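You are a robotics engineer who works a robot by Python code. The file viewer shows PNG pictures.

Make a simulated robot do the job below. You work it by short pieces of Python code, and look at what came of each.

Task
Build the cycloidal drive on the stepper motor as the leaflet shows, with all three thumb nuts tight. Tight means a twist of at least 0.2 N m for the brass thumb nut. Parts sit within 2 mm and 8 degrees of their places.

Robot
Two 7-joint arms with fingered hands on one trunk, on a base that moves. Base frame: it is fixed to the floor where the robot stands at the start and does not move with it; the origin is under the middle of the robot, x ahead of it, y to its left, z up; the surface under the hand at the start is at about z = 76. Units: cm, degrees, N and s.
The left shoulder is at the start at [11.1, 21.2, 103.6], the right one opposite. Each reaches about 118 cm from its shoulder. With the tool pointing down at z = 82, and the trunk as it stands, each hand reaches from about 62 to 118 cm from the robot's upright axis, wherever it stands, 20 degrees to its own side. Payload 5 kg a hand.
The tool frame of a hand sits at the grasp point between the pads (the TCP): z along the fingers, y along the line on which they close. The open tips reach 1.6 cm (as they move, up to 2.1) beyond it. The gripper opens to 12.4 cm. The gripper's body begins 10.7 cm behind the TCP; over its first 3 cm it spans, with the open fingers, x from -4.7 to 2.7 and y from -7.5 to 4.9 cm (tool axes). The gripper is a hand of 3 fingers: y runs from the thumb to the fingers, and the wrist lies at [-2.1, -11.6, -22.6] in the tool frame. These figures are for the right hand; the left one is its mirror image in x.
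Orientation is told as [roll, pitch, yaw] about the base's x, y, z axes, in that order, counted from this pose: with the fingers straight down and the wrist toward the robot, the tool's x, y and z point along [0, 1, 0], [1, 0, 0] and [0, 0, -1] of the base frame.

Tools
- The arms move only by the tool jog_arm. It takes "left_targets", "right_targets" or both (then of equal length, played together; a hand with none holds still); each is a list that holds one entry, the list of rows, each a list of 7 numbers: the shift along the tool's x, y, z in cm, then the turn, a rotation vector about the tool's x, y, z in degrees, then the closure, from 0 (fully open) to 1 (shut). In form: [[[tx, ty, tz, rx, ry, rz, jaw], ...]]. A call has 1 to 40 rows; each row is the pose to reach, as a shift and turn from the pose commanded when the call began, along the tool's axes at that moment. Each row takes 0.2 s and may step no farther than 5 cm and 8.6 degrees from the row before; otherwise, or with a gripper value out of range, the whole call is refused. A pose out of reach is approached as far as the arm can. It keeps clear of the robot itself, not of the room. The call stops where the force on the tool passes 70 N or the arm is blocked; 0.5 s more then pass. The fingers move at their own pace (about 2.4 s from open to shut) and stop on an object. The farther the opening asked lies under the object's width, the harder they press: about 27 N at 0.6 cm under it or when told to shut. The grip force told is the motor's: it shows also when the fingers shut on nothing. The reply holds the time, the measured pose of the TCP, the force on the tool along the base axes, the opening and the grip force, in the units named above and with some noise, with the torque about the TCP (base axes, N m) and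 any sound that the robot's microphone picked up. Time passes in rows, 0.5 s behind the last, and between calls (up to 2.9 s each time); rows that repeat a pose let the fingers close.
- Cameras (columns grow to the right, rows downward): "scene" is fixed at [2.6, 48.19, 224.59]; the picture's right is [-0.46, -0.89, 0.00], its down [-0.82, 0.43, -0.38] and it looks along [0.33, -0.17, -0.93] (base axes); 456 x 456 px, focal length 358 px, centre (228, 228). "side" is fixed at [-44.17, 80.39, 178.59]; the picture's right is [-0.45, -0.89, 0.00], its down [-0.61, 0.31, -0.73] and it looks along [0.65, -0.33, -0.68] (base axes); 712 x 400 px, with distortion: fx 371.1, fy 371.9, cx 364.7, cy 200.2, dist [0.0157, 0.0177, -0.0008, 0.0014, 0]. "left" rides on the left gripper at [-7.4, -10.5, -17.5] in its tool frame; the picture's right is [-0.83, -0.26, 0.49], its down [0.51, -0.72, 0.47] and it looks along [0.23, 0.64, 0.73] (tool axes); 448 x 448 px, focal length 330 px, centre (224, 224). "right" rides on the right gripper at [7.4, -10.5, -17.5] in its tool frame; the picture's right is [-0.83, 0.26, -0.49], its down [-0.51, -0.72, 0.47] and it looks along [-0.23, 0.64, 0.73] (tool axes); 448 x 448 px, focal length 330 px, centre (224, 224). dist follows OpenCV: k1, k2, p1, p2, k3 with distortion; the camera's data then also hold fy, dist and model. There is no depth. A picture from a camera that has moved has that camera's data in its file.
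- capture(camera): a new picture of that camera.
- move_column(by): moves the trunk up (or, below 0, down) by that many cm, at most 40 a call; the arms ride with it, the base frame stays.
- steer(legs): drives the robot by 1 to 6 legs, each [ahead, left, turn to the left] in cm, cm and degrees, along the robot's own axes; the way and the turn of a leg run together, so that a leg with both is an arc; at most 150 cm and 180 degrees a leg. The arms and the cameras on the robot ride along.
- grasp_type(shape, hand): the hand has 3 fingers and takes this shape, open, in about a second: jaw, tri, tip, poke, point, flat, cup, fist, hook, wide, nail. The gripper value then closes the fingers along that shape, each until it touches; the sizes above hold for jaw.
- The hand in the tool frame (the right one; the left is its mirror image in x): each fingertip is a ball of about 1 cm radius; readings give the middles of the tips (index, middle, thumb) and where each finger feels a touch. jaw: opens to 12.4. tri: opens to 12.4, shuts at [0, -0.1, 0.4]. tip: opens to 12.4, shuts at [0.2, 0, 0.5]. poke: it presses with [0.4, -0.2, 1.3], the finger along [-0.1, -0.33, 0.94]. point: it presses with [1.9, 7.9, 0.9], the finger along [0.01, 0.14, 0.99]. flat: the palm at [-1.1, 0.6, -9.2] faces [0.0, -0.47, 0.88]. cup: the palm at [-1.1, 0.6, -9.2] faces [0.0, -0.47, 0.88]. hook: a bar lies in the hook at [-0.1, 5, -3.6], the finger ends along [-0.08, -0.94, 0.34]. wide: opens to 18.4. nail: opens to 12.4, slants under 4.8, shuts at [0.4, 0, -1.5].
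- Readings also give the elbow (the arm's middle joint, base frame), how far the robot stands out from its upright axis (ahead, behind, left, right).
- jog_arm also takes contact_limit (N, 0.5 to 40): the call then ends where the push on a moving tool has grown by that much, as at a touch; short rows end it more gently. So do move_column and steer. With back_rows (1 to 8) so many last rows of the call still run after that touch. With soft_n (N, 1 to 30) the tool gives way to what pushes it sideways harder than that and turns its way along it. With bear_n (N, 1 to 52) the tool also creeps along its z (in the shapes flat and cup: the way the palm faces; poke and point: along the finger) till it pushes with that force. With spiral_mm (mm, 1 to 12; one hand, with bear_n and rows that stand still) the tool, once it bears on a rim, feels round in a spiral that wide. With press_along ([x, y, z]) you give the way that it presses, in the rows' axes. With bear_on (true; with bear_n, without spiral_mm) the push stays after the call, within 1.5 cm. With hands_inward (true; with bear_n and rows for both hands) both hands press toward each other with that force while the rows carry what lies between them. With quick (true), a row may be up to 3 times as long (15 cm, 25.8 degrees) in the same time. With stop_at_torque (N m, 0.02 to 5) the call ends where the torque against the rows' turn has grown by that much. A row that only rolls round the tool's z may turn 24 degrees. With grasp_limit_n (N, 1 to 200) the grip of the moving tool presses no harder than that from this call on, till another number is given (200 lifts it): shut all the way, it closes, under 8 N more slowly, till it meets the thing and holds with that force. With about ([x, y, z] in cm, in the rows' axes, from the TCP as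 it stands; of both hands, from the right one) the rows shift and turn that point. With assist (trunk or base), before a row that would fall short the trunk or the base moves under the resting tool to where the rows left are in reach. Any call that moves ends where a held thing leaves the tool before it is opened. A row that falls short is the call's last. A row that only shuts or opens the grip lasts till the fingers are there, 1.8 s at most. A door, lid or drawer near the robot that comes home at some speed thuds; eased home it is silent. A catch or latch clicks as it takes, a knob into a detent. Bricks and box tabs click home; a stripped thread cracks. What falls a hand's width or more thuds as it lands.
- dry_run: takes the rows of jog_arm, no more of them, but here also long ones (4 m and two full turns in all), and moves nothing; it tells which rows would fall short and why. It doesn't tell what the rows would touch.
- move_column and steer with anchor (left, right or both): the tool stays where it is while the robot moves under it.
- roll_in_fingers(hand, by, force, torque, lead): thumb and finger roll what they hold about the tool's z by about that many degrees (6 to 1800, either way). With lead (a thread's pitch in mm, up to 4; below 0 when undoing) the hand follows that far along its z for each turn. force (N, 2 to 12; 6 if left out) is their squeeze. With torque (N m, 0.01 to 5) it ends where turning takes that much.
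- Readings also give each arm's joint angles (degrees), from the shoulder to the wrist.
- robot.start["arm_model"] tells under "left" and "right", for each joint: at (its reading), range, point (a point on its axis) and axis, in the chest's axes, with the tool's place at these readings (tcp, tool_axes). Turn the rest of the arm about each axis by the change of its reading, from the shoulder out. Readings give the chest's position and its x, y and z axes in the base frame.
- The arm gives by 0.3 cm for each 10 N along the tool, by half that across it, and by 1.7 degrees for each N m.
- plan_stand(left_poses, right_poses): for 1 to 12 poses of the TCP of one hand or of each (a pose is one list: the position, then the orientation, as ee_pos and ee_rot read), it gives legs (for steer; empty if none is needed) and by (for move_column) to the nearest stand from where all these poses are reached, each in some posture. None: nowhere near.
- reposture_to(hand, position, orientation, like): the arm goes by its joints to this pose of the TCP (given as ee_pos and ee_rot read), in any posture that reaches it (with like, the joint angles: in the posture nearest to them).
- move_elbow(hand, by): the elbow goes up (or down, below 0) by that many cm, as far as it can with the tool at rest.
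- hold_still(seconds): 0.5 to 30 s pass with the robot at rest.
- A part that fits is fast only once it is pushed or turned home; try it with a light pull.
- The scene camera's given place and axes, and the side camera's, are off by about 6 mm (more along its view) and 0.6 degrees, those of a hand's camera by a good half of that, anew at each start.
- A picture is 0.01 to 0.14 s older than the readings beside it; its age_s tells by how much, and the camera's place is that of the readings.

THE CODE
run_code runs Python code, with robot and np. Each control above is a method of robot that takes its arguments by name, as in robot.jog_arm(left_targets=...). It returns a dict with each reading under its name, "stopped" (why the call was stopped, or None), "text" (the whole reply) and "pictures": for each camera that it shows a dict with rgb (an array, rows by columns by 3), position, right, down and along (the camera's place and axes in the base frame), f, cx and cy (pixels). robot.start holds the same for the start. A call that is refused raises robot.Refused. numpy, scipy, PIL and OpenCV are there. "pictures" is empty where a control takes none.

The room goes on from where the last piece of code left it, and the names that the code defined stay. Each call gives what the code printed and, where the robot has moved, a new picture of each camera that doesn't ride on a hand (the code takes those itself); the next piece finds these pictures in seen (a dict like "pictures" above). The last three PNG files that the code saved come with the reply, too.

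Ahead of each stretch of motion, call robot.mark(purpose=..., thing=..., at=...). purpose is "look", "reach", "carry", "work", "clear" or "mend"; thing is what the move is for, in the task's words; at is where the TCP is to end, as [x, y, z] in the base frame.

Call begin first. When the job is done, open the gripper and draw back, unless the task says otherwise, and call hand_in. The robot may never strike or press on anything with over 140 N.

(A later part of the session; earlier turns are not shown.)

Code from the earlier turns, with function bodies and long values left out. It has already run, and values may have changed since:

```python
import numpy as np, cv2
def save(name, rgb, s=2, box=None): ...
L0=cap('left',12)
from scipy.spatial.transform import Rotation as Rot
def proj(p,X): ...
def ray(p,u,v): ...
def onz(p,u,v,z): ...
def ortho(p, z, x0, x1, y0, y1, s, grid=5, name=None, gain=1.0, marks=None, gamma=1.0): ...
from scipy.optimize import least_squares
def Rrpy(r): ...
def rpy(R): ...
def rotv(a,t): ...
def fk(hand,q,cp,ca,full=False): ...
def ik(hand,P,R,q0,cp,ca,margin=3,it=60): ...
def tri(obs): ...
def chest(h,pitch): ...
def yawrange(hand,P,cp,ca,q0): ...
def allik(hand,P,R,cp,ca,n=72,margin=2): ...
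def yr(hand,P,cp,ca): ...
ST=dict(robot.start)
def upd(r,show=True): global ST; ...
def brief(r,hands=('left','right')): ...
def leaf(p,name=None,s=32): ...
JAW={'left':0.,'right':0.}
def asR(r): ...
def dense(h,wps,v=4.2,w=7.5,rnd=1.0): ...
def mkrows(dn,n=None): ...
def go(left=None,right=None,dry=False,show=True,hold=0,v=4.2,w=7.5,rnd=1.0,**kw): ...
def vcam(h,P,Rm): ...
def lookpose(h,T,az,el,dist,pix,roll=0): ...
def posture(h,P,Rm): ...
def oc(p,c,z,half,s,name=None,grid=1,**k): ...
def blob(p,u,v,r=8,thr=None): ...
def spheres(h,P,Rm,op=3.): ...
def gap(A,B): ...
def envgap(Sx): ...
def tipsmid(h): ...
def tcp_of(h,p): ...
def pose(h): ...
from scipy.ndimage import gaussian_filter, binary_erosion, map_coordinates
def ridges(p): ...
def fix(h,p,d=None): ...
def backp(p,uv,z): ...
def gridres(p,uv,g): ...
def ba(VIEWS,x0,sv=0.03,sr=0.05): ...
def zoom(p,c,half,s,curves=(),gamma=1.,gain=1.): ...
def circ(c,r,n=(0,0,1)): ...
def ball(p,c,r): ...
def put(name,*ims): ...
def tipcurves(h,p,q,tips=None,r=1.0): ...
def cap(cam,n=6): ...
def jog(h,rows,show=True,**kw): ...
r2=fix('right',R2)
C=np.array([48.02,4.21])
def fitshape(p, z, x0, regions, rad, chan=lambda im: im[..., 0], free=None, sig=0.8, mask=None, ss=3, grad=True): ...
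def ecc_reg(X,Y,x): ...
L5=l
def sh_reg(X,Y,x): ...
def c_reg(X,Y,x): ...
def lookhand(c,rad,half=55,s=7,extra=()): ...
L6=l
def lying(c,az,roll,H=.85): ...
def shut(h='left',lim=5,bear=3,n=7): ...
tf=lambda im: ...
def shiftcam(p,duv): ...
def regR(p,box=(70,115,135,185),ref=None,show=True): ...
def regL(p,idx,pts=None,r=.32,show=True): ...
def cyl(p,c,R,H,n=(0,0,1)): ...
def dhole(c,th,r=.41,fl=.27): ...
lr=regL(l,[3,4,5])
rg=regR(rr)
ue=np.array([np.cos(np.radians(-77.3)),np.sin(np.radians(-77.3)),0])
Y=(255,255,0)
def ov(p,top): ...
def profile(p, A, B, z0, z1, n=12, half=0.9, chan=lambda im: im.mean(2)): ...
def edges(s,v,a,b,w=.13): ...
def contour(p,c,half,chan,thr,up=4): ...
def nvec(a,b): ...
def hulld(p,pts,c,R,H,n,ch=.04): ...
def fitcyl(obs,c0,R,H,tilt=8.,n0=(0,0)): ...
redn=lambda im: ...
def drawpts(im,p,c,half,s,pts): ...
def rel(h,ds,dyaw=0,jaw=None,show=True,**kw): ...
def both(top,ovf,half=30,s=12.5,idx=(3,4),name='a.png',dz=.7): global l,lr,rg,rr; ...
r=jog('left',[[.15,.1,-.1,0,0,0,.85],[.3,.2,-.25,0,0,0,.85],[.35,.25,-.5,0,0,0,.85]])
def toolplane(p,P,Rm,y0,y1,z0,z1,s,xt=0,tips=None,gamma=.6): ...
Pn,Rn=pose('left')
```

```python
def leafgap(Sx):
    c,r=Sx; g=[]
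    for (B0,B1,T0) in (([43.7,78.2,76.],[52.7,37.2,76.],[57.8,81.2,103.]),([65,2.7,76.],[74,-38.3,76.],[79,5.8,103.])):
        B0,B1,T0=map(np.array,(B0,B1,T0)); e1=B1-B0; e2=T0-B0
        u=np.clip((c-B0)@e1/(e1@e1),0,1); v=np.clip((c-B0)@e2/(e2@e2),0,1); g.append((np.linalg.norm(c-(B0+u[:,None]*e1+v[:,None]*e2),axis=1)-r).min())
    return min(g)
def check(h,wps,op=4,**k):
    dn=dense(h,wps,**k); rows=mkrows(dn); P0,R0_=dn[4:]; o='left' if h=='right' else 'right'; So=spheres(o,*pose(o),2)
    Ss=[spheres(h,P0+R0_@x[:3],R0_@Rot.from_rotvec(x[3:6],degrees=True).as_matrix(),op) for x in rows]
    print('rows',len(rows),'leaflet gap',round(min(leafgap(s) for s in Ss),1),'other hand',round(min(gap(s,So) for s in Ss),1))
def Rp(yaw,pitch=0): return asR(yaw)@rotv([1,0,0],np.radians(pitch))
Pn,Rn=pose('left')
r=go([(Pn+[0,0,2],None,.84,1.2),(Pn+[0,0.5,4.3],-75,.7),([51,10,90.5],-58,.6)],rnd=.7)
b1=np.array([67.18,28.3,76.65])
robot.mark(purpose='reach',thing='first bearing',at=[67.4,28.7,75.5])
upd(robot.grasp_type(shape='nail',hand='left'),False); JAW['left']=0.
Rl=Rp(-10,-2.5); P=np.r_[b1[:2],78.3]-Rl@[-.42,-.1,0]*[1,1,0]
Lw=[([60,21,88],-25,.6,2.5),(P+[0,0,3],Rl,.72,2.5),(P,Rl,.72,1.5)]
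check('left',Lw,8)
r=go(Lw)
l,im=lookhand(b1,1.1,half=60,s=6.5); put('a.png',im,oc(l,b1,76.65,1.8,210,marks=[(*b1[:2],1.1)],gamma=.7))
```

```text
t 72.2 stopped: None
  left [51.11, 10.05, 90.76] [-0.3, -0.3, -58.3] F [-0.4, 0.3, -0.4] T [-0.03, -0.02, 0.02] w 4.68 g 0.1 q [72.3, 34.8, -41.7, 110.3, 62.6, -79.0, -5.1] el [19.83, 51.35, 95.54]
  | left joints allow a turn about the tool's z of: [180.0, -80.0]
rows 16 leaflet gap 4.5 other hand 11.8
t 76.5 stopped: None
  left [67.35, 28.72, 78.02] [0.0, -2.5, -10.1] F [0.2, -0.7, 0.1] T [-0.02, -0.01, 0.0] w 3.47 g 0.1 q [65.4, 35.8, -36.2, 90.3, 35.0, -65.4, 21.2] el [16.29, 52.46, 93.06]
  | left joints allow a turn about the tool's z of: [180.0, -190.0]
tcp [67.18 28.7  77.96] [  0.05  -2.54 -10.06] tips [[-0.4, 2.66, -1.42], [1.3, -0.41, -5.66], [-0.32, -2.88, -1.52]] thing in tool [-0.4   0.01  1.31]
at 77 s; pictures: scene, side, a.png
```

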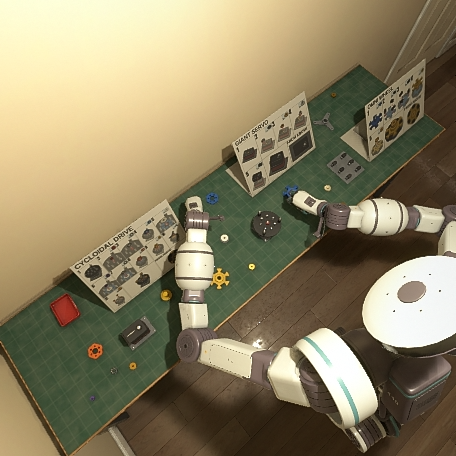

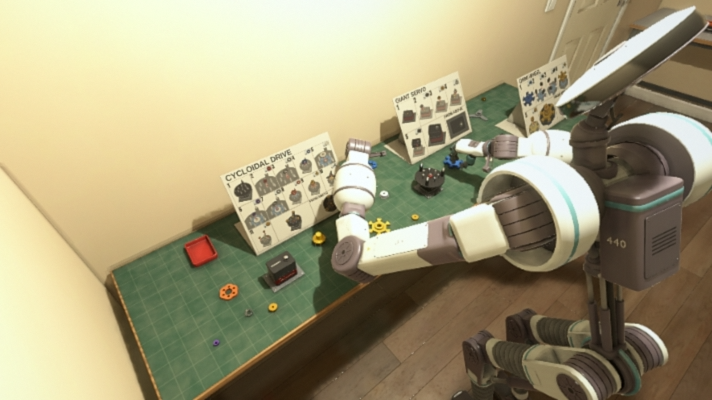

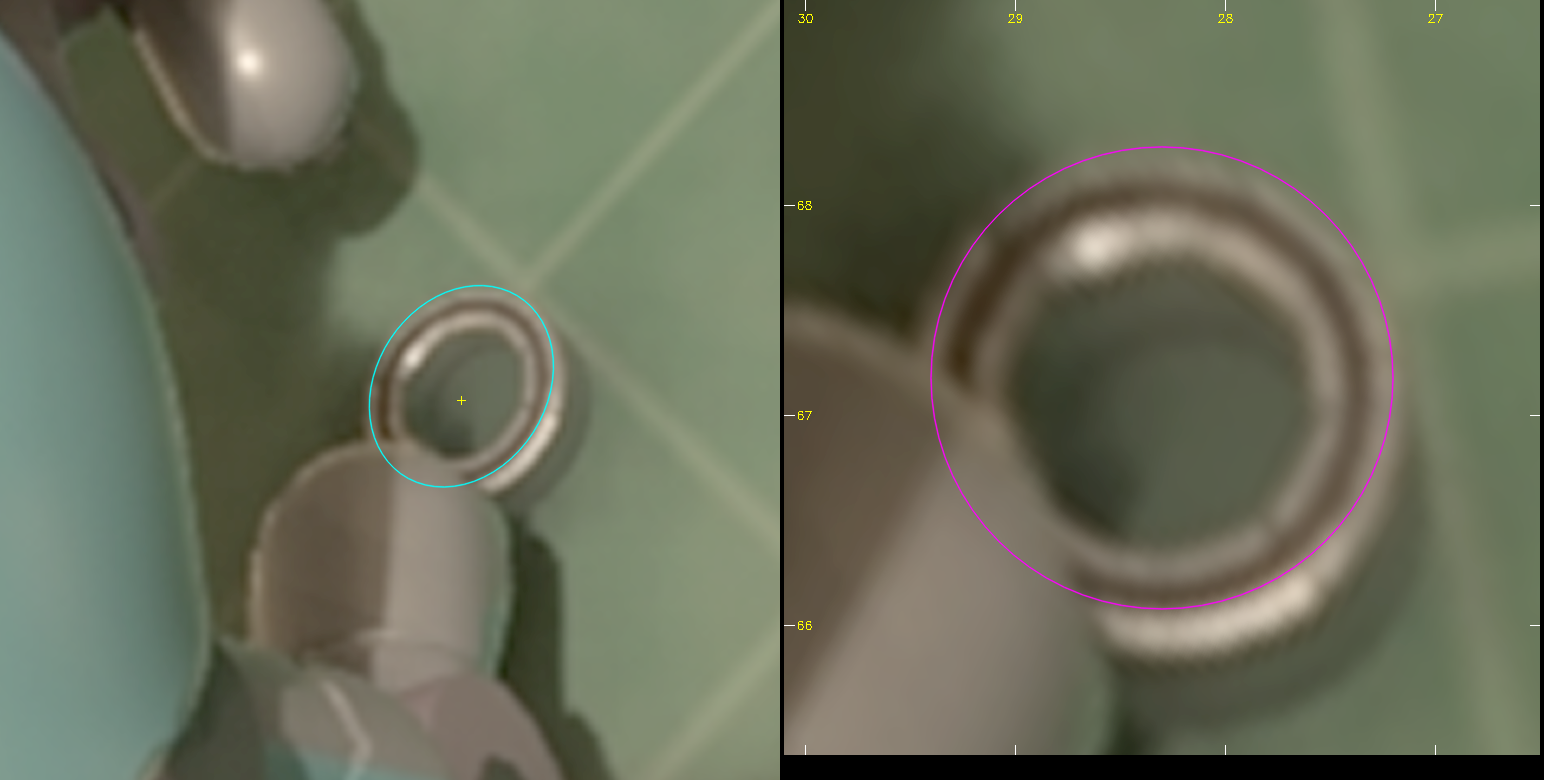

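```python
b1=np.array([67.08,28.3,76.65])
Pn,Rn=pose('left'); P=np.r_[b1[:2],0]-Rn@[-.46,-.2,-1.1]; P[2]=75.75; d=P-Pn; print(d)
r=rel('left',[d*[.7,.7,.3],d*[1,1,.65],d*[1,1,.9],d],contact_limit=2.5)
r=jog('left',[[0,0,.15,0,0,0,.72]]*4,bear_n=2.5)
l,im0=lookhand(b1,1.17,half=50,s=7.5); put('a.png',im0)
```

```text
[ 0.22744847  0.0081958  -2.20914987]
t 77.8 stopped: None
  left [67.55, 28.67, 75.92] [0.0, -2.5, -10.1] F [0.0, -0.7, -0.5] T [0.01, 0.0, -0.01] w 3.46 g 0.0 q [64.6, 35.1, -36.5, 88.3, 34.3, -63.3, 20.6] el [16.01, 51.91, 92.2]
  | left joints allow a turn about the tool's z of: [170.0, -190.0]
t 78.8 stopped: None
  left [67.62, 28.63, 75.62] [0.0, -2.5, -10.1] F [-0.4, 0.2, 2.5] T [0.02, 0.08, 0.0] w 3.46 g 0.0 q [64.4, 35.0, -36.5, 88.0, 34.2, -63.0, 20.5] el [15.78, 51.67, 91.93]
  | left_mean force: [-0.38, -0.11, 0.97]
  | left_touch: [-, -, [-0.28, -2.93, -0.64]]
  | right_mean force: [-0.36, 0.22, 0.29]
  | left joints allow a turn about the tool's z of: [170.0, -190.0]
tcp [67.5  28.61 75.52] [  0.06  -2.4  -10.1 ] tips [[-0.39, 2.81, -1.41], [1.3, -0.41, -5.66], [-0.28, -2.83, -1.48]] thing in tool [-0.37 -0.31 -1.14]
at 79 s; pictures: scene, side, a.png
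```

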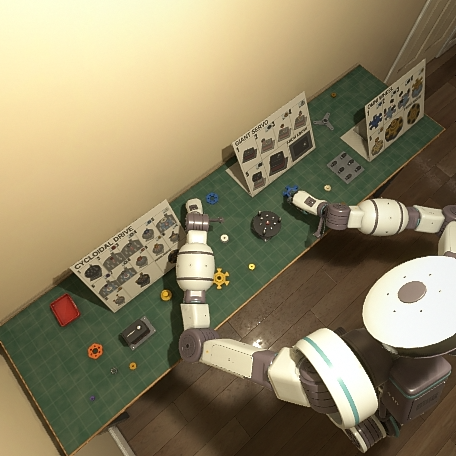

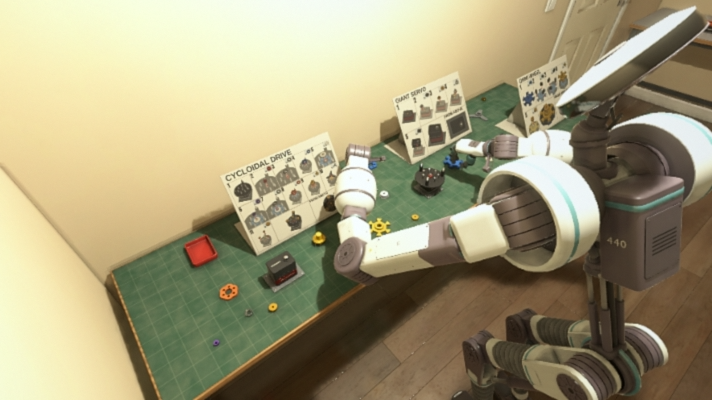

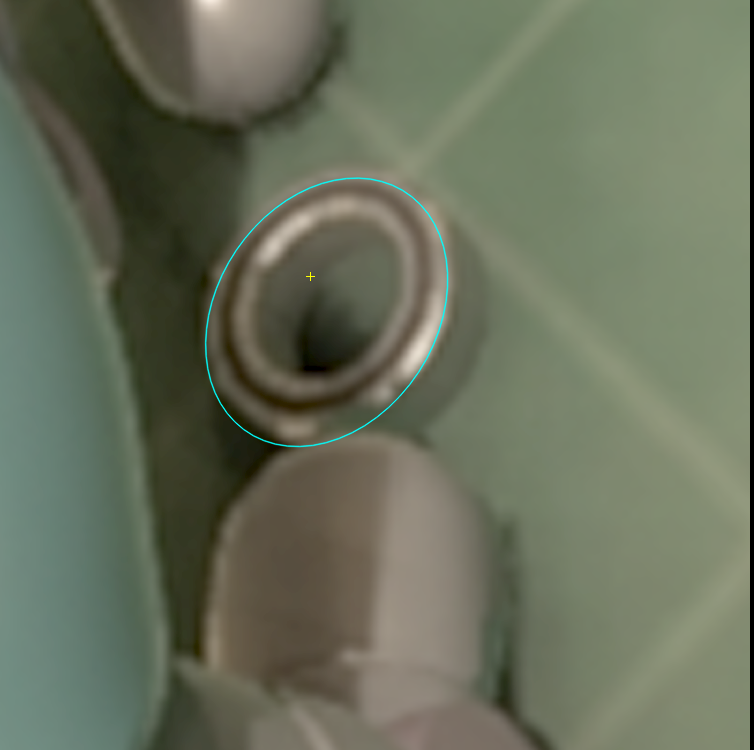

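```python
r=jog('left',[[.06,-.08,0,0,0,0,1]]*9,bear_n=2.5,grasp_limit_n=3)
if r['left_gripper_force']<1.8: r=shut(lim=3,bear=2.5,n=3)
l,im0=lookhand(b1,1.17,half=50,s=7.5); put('a.png',im0)
```

```text
t 81.6 stopped: None
  left [67.52, 28.77, 75.51] [-0.1, -2.5, -10.1] F [0.7, -0.9, 2.8] T [0.01, 0.03, -0.01] w 1.72 g 3.0 q [64.3, 35.0, -36.5, 88.1, 34.2, -62.9, 20.6] el [15.78, 51.67, 91.93]
  | left_mean force: [0.4, -0.03, 2.21]
  | left_touch: [[-0.63, 0.88, -1.05], -, [-0.36, -1.44, -1.36]]
  | right_mean force: [-0.28, 0.01, 0.05]
  | left joints allow a turn about the tool's z of: [170.0, -190.0]
tcp [67.51 28.69 75.58] [  0.08  -2.53 -10.09] tips [[-0.55, 1.64, -1.51], [1.25, -0.44, -6.37], [-0.39, -2.17, -1.73]] thing in tool [-0.45 -0.31 -1.08]
at 82 s; pictures: scene, side, a.png
```

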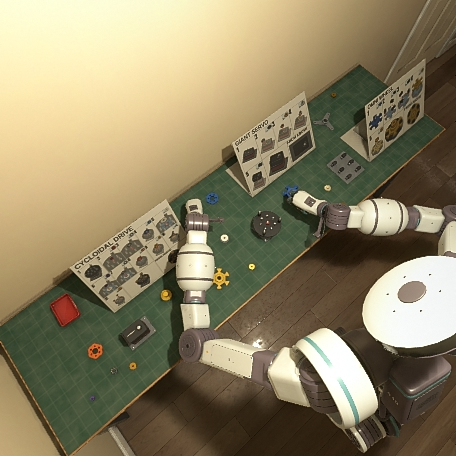

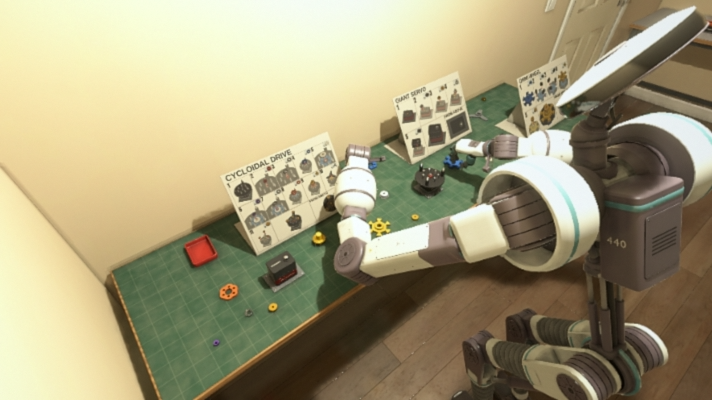

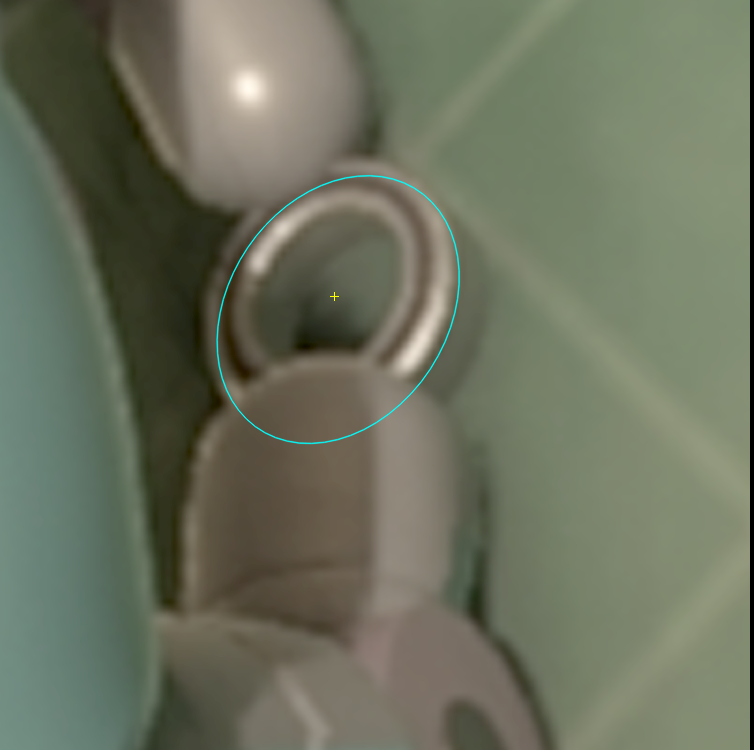

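```python
robot.mark(purpose='carry',thing='first bearing',at=[48.6,4,83.9])
r=jog('left',[[0,0,-.3,0,0,0,1],[0,0,-.8,0,0,0,1],[0,0,-1.4,0,0,0,1]]); print(r['left_fingertips'])
Pn,Rn=pose('left')
l,im1=lookhand(Pn+Rn@[-.42,-.25,-1.22],1.17,half=50,s=7.5); put('a.png',im0,im1)
```

```text
t 82.7 stopped: None
  left [67.49, 28.85, 76.71] [0.1, -2.7, -10.0] F [-0.3, -0.1, 0.8] T [0.02, 0.0, 0.03] w 1.36 g 3.2 q [64.8, 35.4, -36.2, 89.0, 34.6, -64.0, 20.6] el [16.06, 52.22, 92.17]
  | left_touch: [[-0.4, 0.84, -0.58], -, [-0.4, -1.35, -0.63]]
  | left joints allow a turn about the tool's z of: [170.0, -190.0]
[[-0.52, 1.47, -1.45], [1.25, -0.44, -6.37], [-0.27, -2.11, -1.76]]
tcp [67.48 28.84 76.67] [  0.03  -2.5  -10.05] tips [[-0.52, 1.47, -1.45], [1.25, -0.44, -6.37], [-0.27, -2.11, -1.76]] thing in tool [-0.42 -0.25 -1.22]
at 83 s; pictures: scene, side, a.png
```

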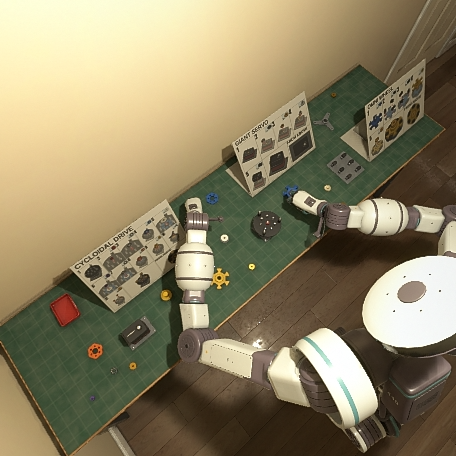

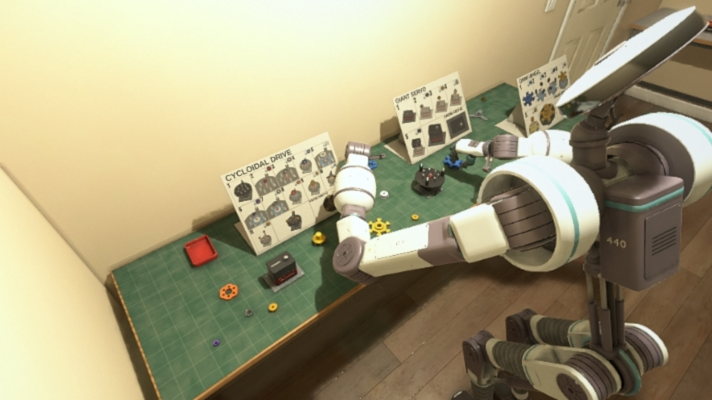

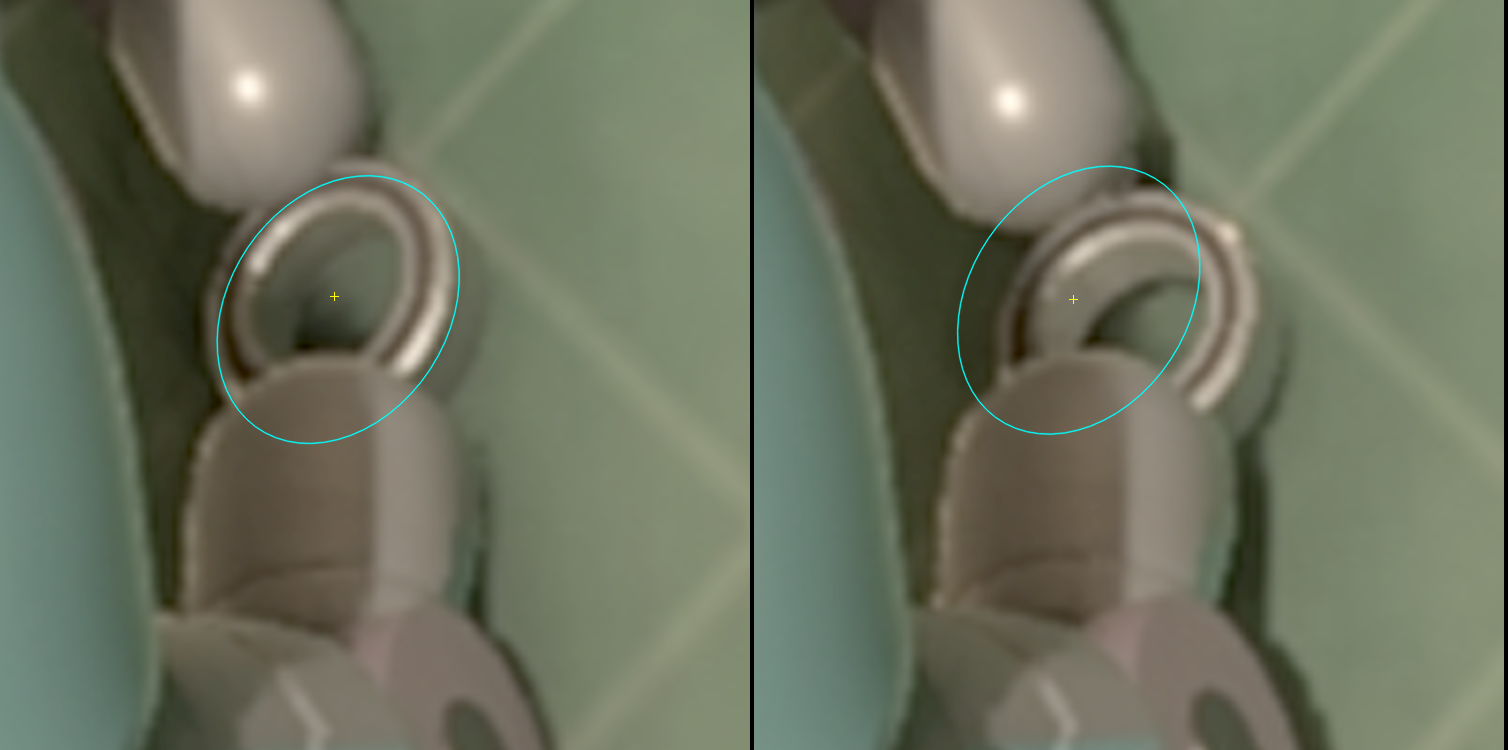

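```python
la=l
r=upd(robot.hold_still(seconds=2),False); brief(r,['left'])
l=cap('left',8); Pn,Rn=tcp_of('left',l)
def tilt(Rn,a,b): return Rn@np.array([np.sin(np.radians(a)),np.sin(np.radians(b)),-1])
c=Pn+Rn@[-.45,-.25,-.78]
put('a.png',zoom(la,(222,285),30,12,gamma=.7),zoom(l,(222,285),30,12,gamma=.7))
```

```text
t 84.7 stopped: None
  left [67.48, 28.84, 76.69] [0.2, -2.4, -10.2] F [0.7, -0.3, 0.1] T [0.01, 0.01, 0.01] w 1.34 g 3.1 q [64.8, 35.4, -36.2, 89.0, 34.6, -64.0, 20.6] el [16.06, 52.22, 92.17]
  | left_mean force: [0.12, 0.1, -0.28]
  | left_touch: [[-0.44, 0.89, -0.52], -, [-0.27, -1.33, -0.64]]
  | right_mean force: [0.01, -0.1, -0.03]
at 85 s; pictures: scene, side, a.png
```

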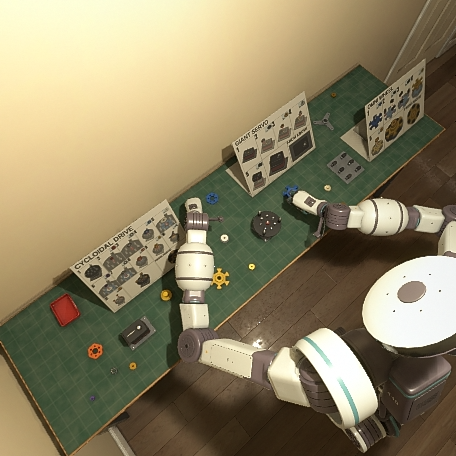

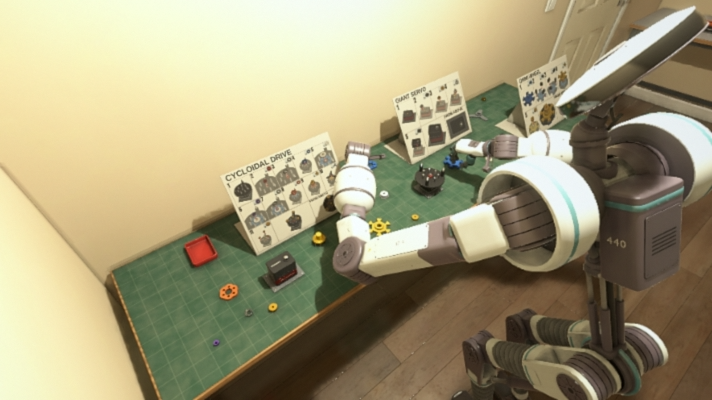

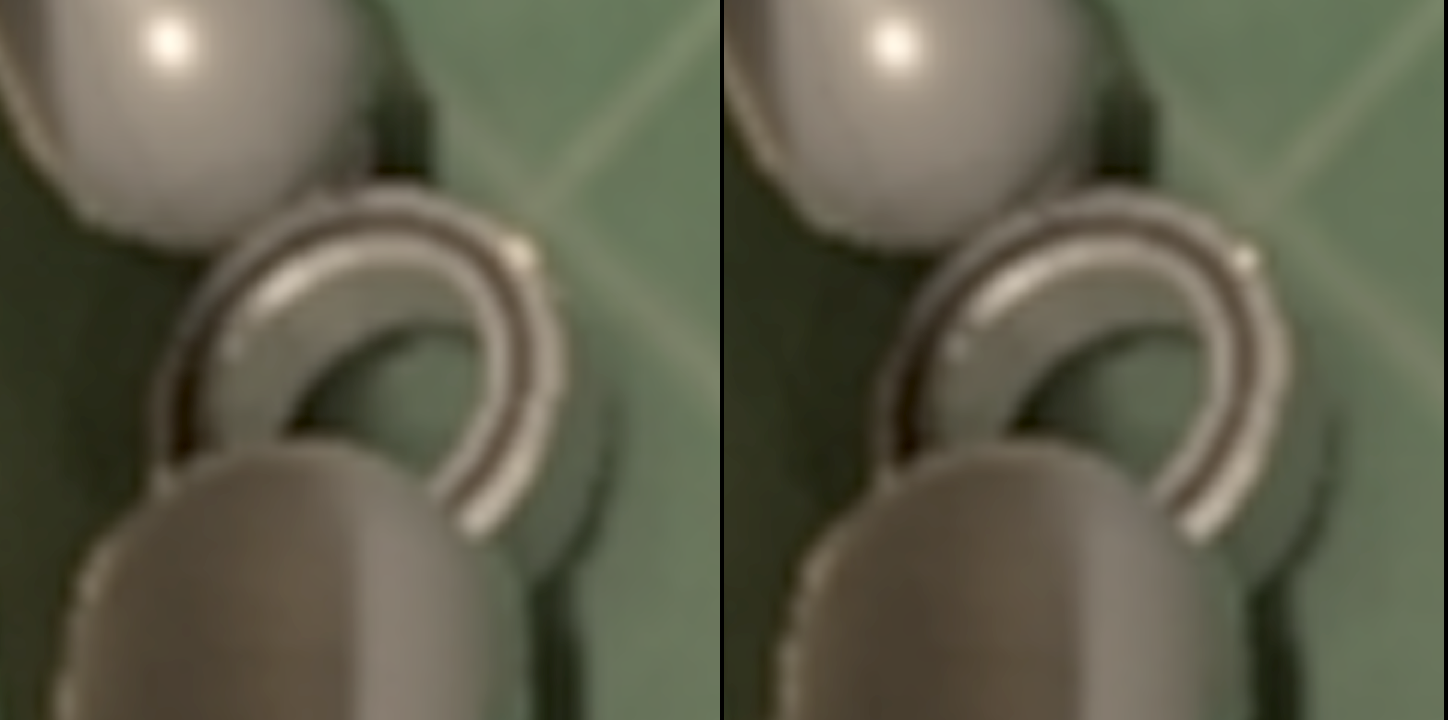

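```python
def ringfit(p,c,n,r,a0,a1,fitr=False,w=.13,sign=-1,it=3,fixn=False):
    # fit a circle (dark line) in 3D from one view; c stays at its depth along the view unless fitr is False (then depth comes from r)
    I=gaussian_filter(p['rgb'].astype(float).mean(2),.4); c=np.array(c,float); n=np.array(n,float)/np.linalg.norm(n)
    for k in range(it):
        e1=np.cross([0,1,0],n); e1/=np.linalg.norm(e1); e2=np.cross(n,e1); pts=[]
        for t in np.radians(np.arange(a0,a1,5)):
            s=np.arange(-w,w,.005); uv=proj(p,c+np.outer(r+s,e1*np.cos(t)+e2*np.sin(t))); v=map_coordinates(I,[uv[:,1]-.5,uv[:,0]-.5],order=3)
            i=np.argmax(sign*v)
            if 0<i<len(s)-1: pts.append(uv[i])
        pts=np.array(pts); D=np.array([ray(p,*q) for q in pts]); o=p['position']; vd=(c-o)/np.linalg.norm(c-o)
        def f(x):
            nn=nvec(x[3],x[4]); X=o+D*(((x[:3]-o)@nn)/(D@nn))[:,None]
            return np.r_[np.linalg.norm(X-x[:3],axis=1)-x[5],((x[:3]-c)@vd)*(1 if fitr else .03),(x[5]-r)*(0 if fitr else 10),(x[3:5]-x0[3:5])*(10 if fixn else 0)]
        x0=np.r_[c,np.degrees(np.arcsin(n[:2]/n[2])),r]; s_=least_squares(f,x0,loss='soft_l1',f_scale=.02); x=s_.x; c=x[:3]; n=nvec(x[3],x[4]); r=x[5]
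    return c,n,r,np.std(s_.fun),pts
Rn=tcp_of('left',l)[1]
c,n,rad,e,pts=ringfit(l,Pn+Rn@[-.45,-.25,-.78],[0,-.15,1],.96,-140,85,fitr=True)
print(c.round(2),n.round(3),rad,e,'tool',(Rn.T@(c-Pn)).round(2),(Rn.T@n).round(3))
put('a.png',drawpts(zoom(l,c,30,12,[circ(c,rad,n)]+cyl(l,c,1.17,.7,n),gamma=.7),l,c,30,12,pts))
```

```text
[67.18 28.48 77.48] [ 0.327 -0.243  0.914] 1.1021032356776526 0.045621119132414935 tool [-0.4  -0.19 -0.84] [-0.181  0.403 -0.897]
at 85 s; pictures: a.png
```

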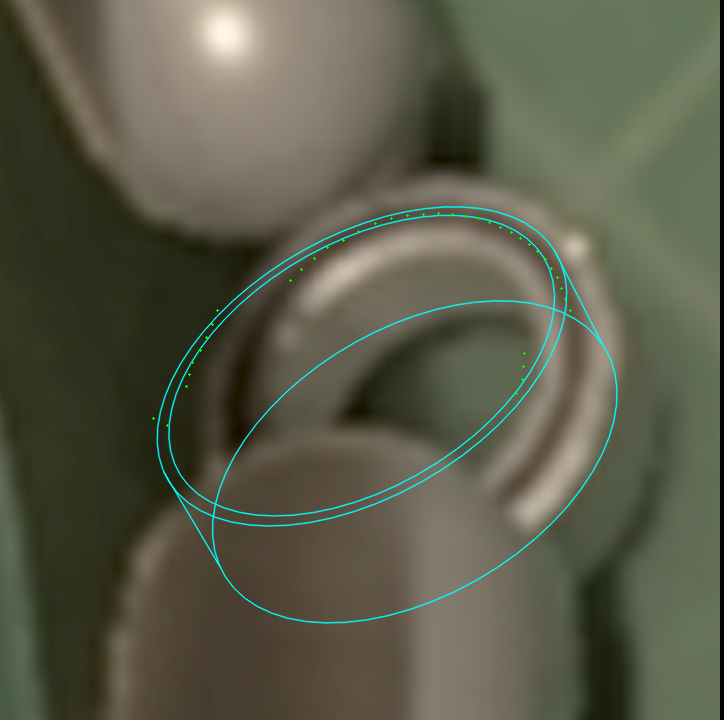

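```python
def circfit(p,pts,c,r,n0=(0,0),depthw=.3):
    D=np.array([ray(p,*q) for q in pts]); o=p['position']; c=np.array(c); vd=(c-o)/np.linalg.norm(c-o)
    def f(x):
        nn=nvec(x[3],x[4]); X=o+D*(((x[:3]-o)@nn)/(D@nn))[:,None]
        return np.r_[np.linalg.norm(X-x[:3],axis=1)-r,((x[:3]-c)@vd)*depthw]
    s_=least_squares(f,np.r_[c,n0]); return s_.x[:3],nvec(*s_.x[3:]),np.std(s_.fun)
pts=(np.array([(905,430),(915,370),(950,310),(1000,260),(1060,228),(1120,218),(1180,230),(1225,275),(1245,340),(1240,410),(1215,470),(1180,510)])-[724,0])/12+[192,255]
c,n,e=circfit(l,pts,Pn+Rn@[-.45,-.25,-.6],.96); print(c,n,e)
c,n,rad,e,pts=ringfit(l,c,n,.96,-120,95,fitr=True,w=.1)
print(c.round(2),n.round(3),rad,e,'tool',(Rn.T@(c-Pn)).round(2),(Rn.T@n).round(3))
put('a.png',drawpts(zoom(l,c,30,12,[circ(c,rad,n)]+cyl(l,c,1.17,.7,n),gamma=.7),l,c,30,12,pts))
```

```text
[67.10392945 28.35575509 77.23252659] [-0.05618429 -0.14066751  0.98846142] 0.017599813614599065
[67.08 28.4  77.23] [-0.061 -0.117  0.991] 0.9764244114032663 0.006803284858350602 tool [-0.5  -0.29 -0.6 ] [-0.125  0.004 -0.992]
at 85 s; pictures: a.png
```

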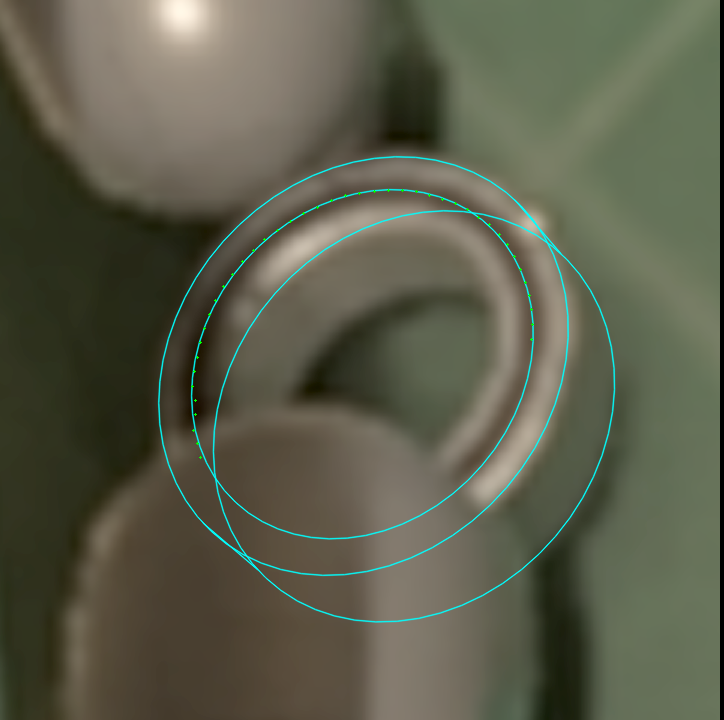

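```python
def level(yaw,ntool):
    ntool=np.array(ntool,float)/np.linalg.norm(ntool); ax=np.cross(ntool,[0,0,-1.]); s=np.linalg.norm(ax)
    return asR(yaw)@(rotv(ax/s,np.arcsin(s)) if s>1e-6 else np.eye(3))
E1=np.r_[C,0]+.15*ue+[.02,-.03,0]   # centre of the red eccentric
nb=np.array([-.125,.004,-.992]); cb=np.array([-.45,-.26,-.68])
Rl=level(-77.3,nb); P=np.r_[E1[:2],85.3]-Rl@cb
Lw=[([66.5,27,82],Rp(-12,-2.5),None,1.6),([58,16,88],-40),(P+[1,1.5,3.6],Rl),(P+[0,0,2],Rl,None,1.5),(P,Rl,None,1.2)]
check('left',Lw,2)
r=go(Lw,v=3,w=5.5)
def ovb(p,top): return cyl(p,top,1.17,.75)+[circ(top,.976),(circ([*E1[:2],83.],.735),Y)]
both(np.r_[E1[:2],85.3],ovb,half=50,s=7.5,dz=1)
```

```text
rows 19 leaflet gap 4.1 other hand 5.4
t 89.3 stopped: None
  left [48.51, 3.89, 84.63] [-7.2, -0.5, -77.0] F [-0.3, -0.5, -0.5] T [-0.02, 0.01, 0.0] w 1.26 g 3.0 q [71.7, 28.4, -45.7, 101.0, 73.7, -79.4, -23.2] el [21.0, 46.21, 93.26]
  | left_touch: [[-0.46, 0.78, -0.59], -, [-0.27, -1.49, -0.64]]
  | left joints allow a turn about the tool's z of: [160.0, -100.0]
left shifts [[-1.23, 0.44], [-0.68, 0.32]]
right shift [ 0.65 -0.45] 0.86
tcp [48.6   3.69 84.57] [ -7.24  -0.38 -77.04]
at 89 s; pictures: scene, side, a.png
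```

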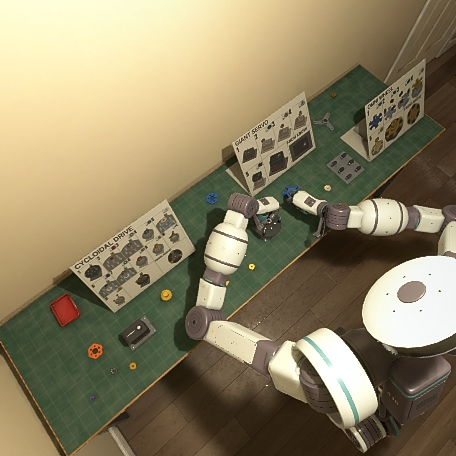

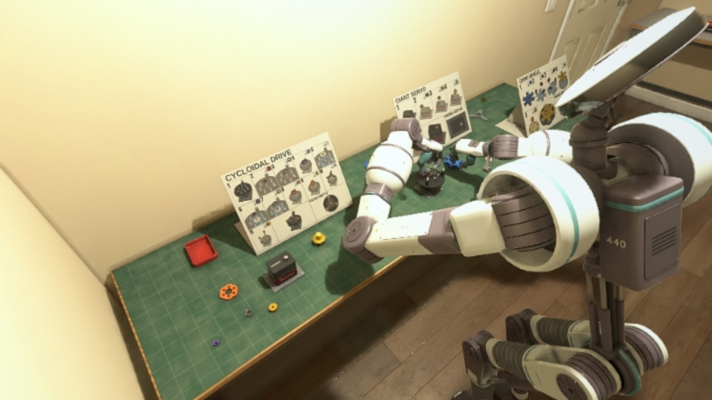

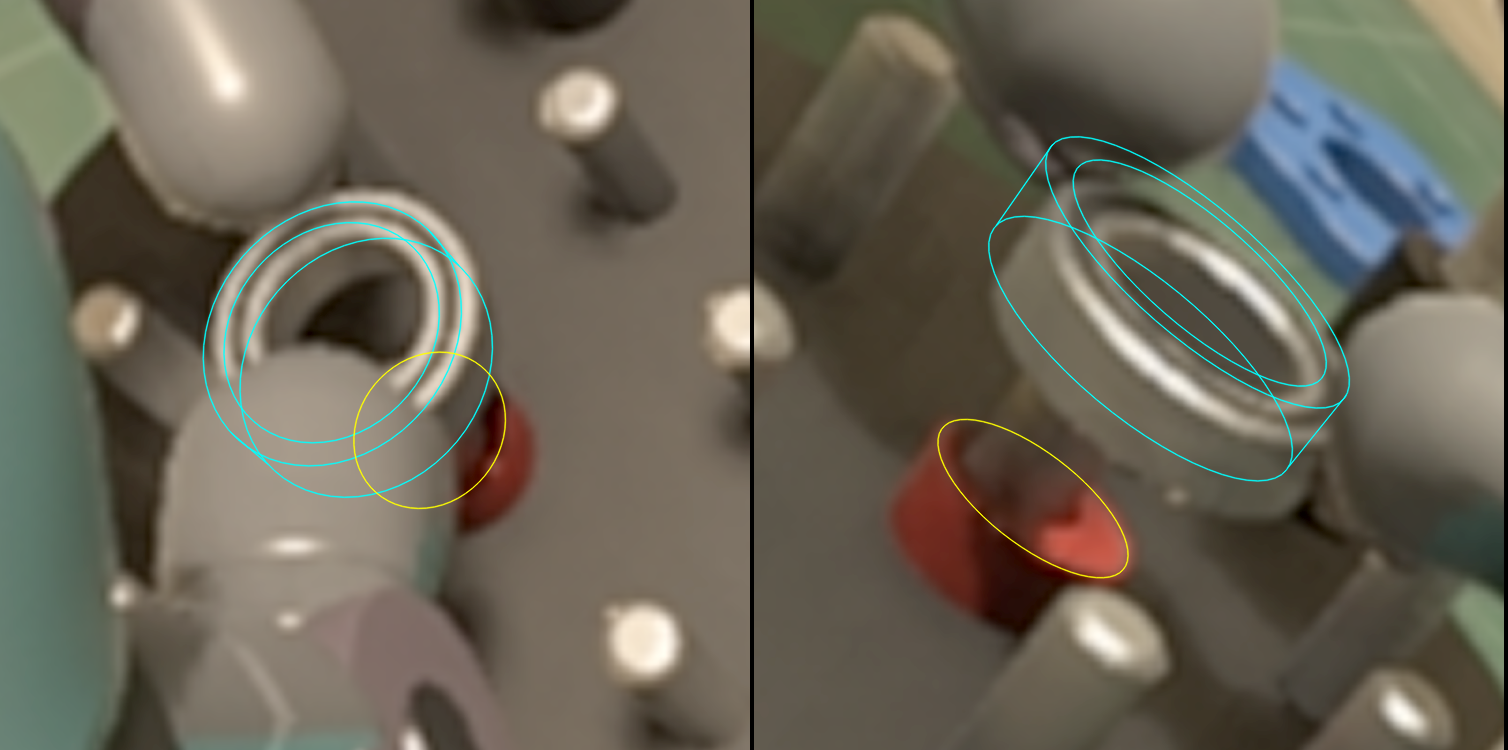

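```python
def ringpts(p,c,n,r,angs,w,sign=-1,chan=lambda im:im.mean(2),mode='ridge'):
    I=gaussian_filter(chan(p['rgb'].astype(float)),.4); e1=np.cross([0,1,0],n); e1/=np.linalg.norm(e1); e2=np.cross(n,e1); pts=[]
    for t in np.radians(angs):
        a=proj(p,c+r*(e1*np.cos(t)+e2*np.sin(t))); b=proj(p,c+r*(e1*np.cos(t+.01)+e2*np.sin(t+.01))); tn=(b-a)/np.linalg.norm(b-a); nn=np.array([tn[1],-tn[0]])
        if nn@(a-proj(p,c))<0: nn=-nn
        s=np.arange(-w,w,.05); uv=a+np.outer(s,nn); v=map_coordinates(I,[uv[:,1]-.5,uv[:,0]-.5],order=3)
        if mode=='edge': v=np.gradient(v)
        i=np.argmax(sign*v)
        if 0<i<len(s)-1: pts.append(uv[i])
    return np.array(pts)
def curved(p,pts,Q):
    Q=proj(p,Q); a=Q[:-1];d=Q[1:]-a; t=np.clip(((pts[:,None]-a)*d).sum(2)/(d*d).sum(1),0,1); e=pts[:,None]-a-t[...,None]*d; k=np.linalg.norm(e,axis=2).argmin(1); i=np.arange(len(pts))
    return (e[i,k,0]*d[k,1]-e[i,k,1]*d[k,0])/np.linalg.norm(d[k],axis=1)
def ring2(views,c,r,n0=(0,0),ws=(1.8,1.3,1.1),tw=5.,**k):
    x=np.r_[c,n0]
    for w in ws:
        obs=[(p,ringpts(p,x[:3],nvec(*x[3:]),r,angs,w,**k)) for p,angs in views]
        f=lambda x:np.r_[np.concatenate([curved(p,pts,circ(x[:3],r,nvec(*x[3:]))) for p,pts in obs]),(x[3:]-n0)/tw]
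        s_=least_squares(f,x,loss='cauchy',f_scale=.3,x_scale=[.05]*3+[2,2]); x=s_.x
    print('ring',x.round(3),'med res',np.median(abs(s_.fun)).round(2)); return x[:3],nvec(*x[3:]),obs
c0=tri([(lr,*(proj(lr,np.r_[E1[:2],84.3])-50+np.array([345,322])/7.5)),(rg,*(proj(rg,np.r_[E1[:2],84.3])-50+np.array([1200-754,312])/7.5))]); print(c0)
c,n,obs=ring2([(lr,np.arange(-175,30,5)),(rg,np.arange(0,360,5))],c0,.976)
print('offset of bottom',(c-n*.75-np.r_[E1[:2],83]).round(3))
put('a.png',*[drawpts(zoom(p,c,35,10.5,cyl(p,c,1.17,.75,n)+[circ(c,.976,n),(circ([*E1[:2],83.],.735),Y)],gamma=.7),p,c,35,10.5,pts) for p,pts in obs])
Pn,Rn=pose('left'); put('b.png',toolplane(rg,Pn,Rn,-6,6,-5,3,100,xt=-.4,tips=ST['left_fingertips']))
```

```text
[48.02523981  3.87719613 85.09891367]
ring [48.028  3.855 85.142 -0.419 -0.308] med res 0.12
offset of bottom [-0.039 -0.175  1.392]
at 89 s; pictures: a.png, b.png
```

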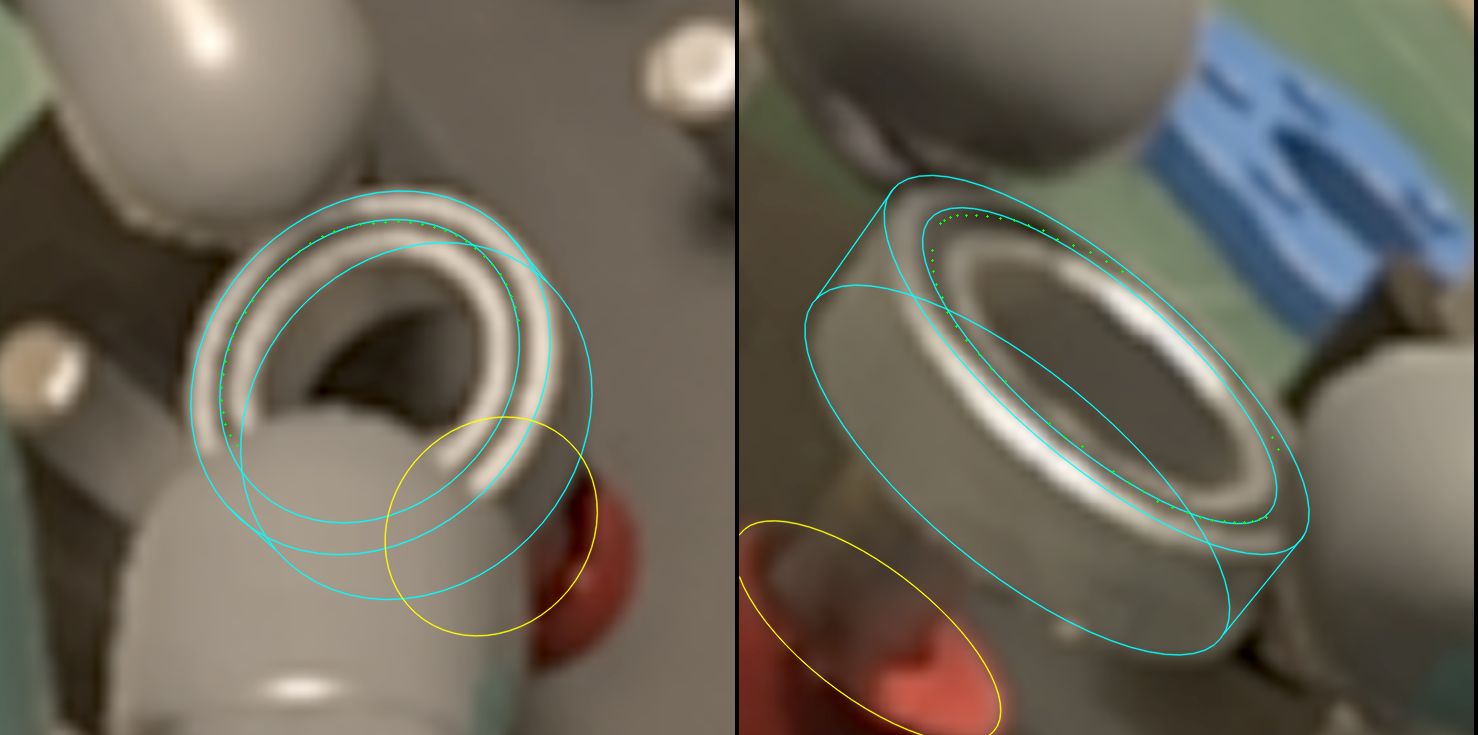

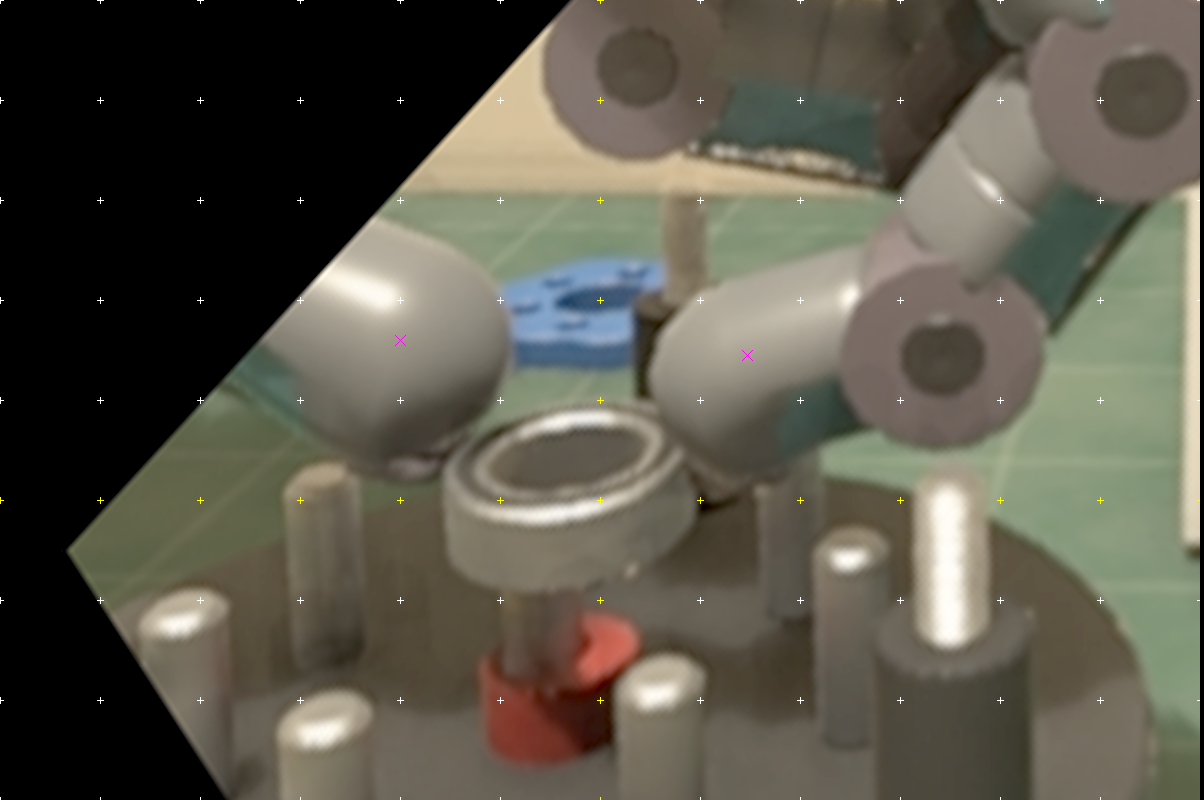

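```python
r=rel('left',[[.03,.12,-.2],[.04,.175,-.45],[.04,.175,-.7],[.04,.175,-.9],[.04,.175,-1.0]],contact_limit=1.5)
l=cap('left',8); rr=cap('right',8); lr=regL(l,[3,4]); rg=regR(rr); print(pose('left')[0].round(2))
c,n,obs=ring2([(lr,np.arange(-175,30,5)),(rg,np.arange(0,360,5))],c+[.04,.175,-1.0],.976,ws=(2.2,1.5,1.1))
print('offset of bottom',(c-n*.75-np.r_[E1[:2],83]).round(3))
put('a.png',*[drawpts(zoom(p,c,45,8.3,cyl(p,c,1.17,.75,n)+[circ(c,.976,n),(circ([*E1[:2],83.],.735),Y),(circ([*E1[:2],82.2],.735),Y)],gamma=.7),p,c,45,8.3,pts) for p,pts in obs])
```

```text
t 90.7 stopped: None
  left [48.76, 3.78, 83.61] [-7.2, -0.6, -77.0] F [-0.1, 0.1, 0.2] T [0.02, -0.03, -0.02] w 1.26 g 2.9 q [71.1, 28.4, -45.9, 100.3, 73.5, -78.8, -24.0] el [20.87, 46.29, 93.01]
  | left_touch: [[-0.48, 1.11, -0.61], -, [-0.27, -1.41, -0.58]]
  | left joints allow a turn about the tool's z of: [160.0, -100.0]
left shifts [[1.98, -3.07], [0.81, -1.72]]
right shift [ 0.4  -0.56] 0.8
[48.67  3.71 83.65]
ring [47.935  3.989 84.254  6.646 -3.655] med res 0.22
offset of bottom [-0.224  0.003  0.51 ]
at 91 s; pictures: scene, side, a.png
```

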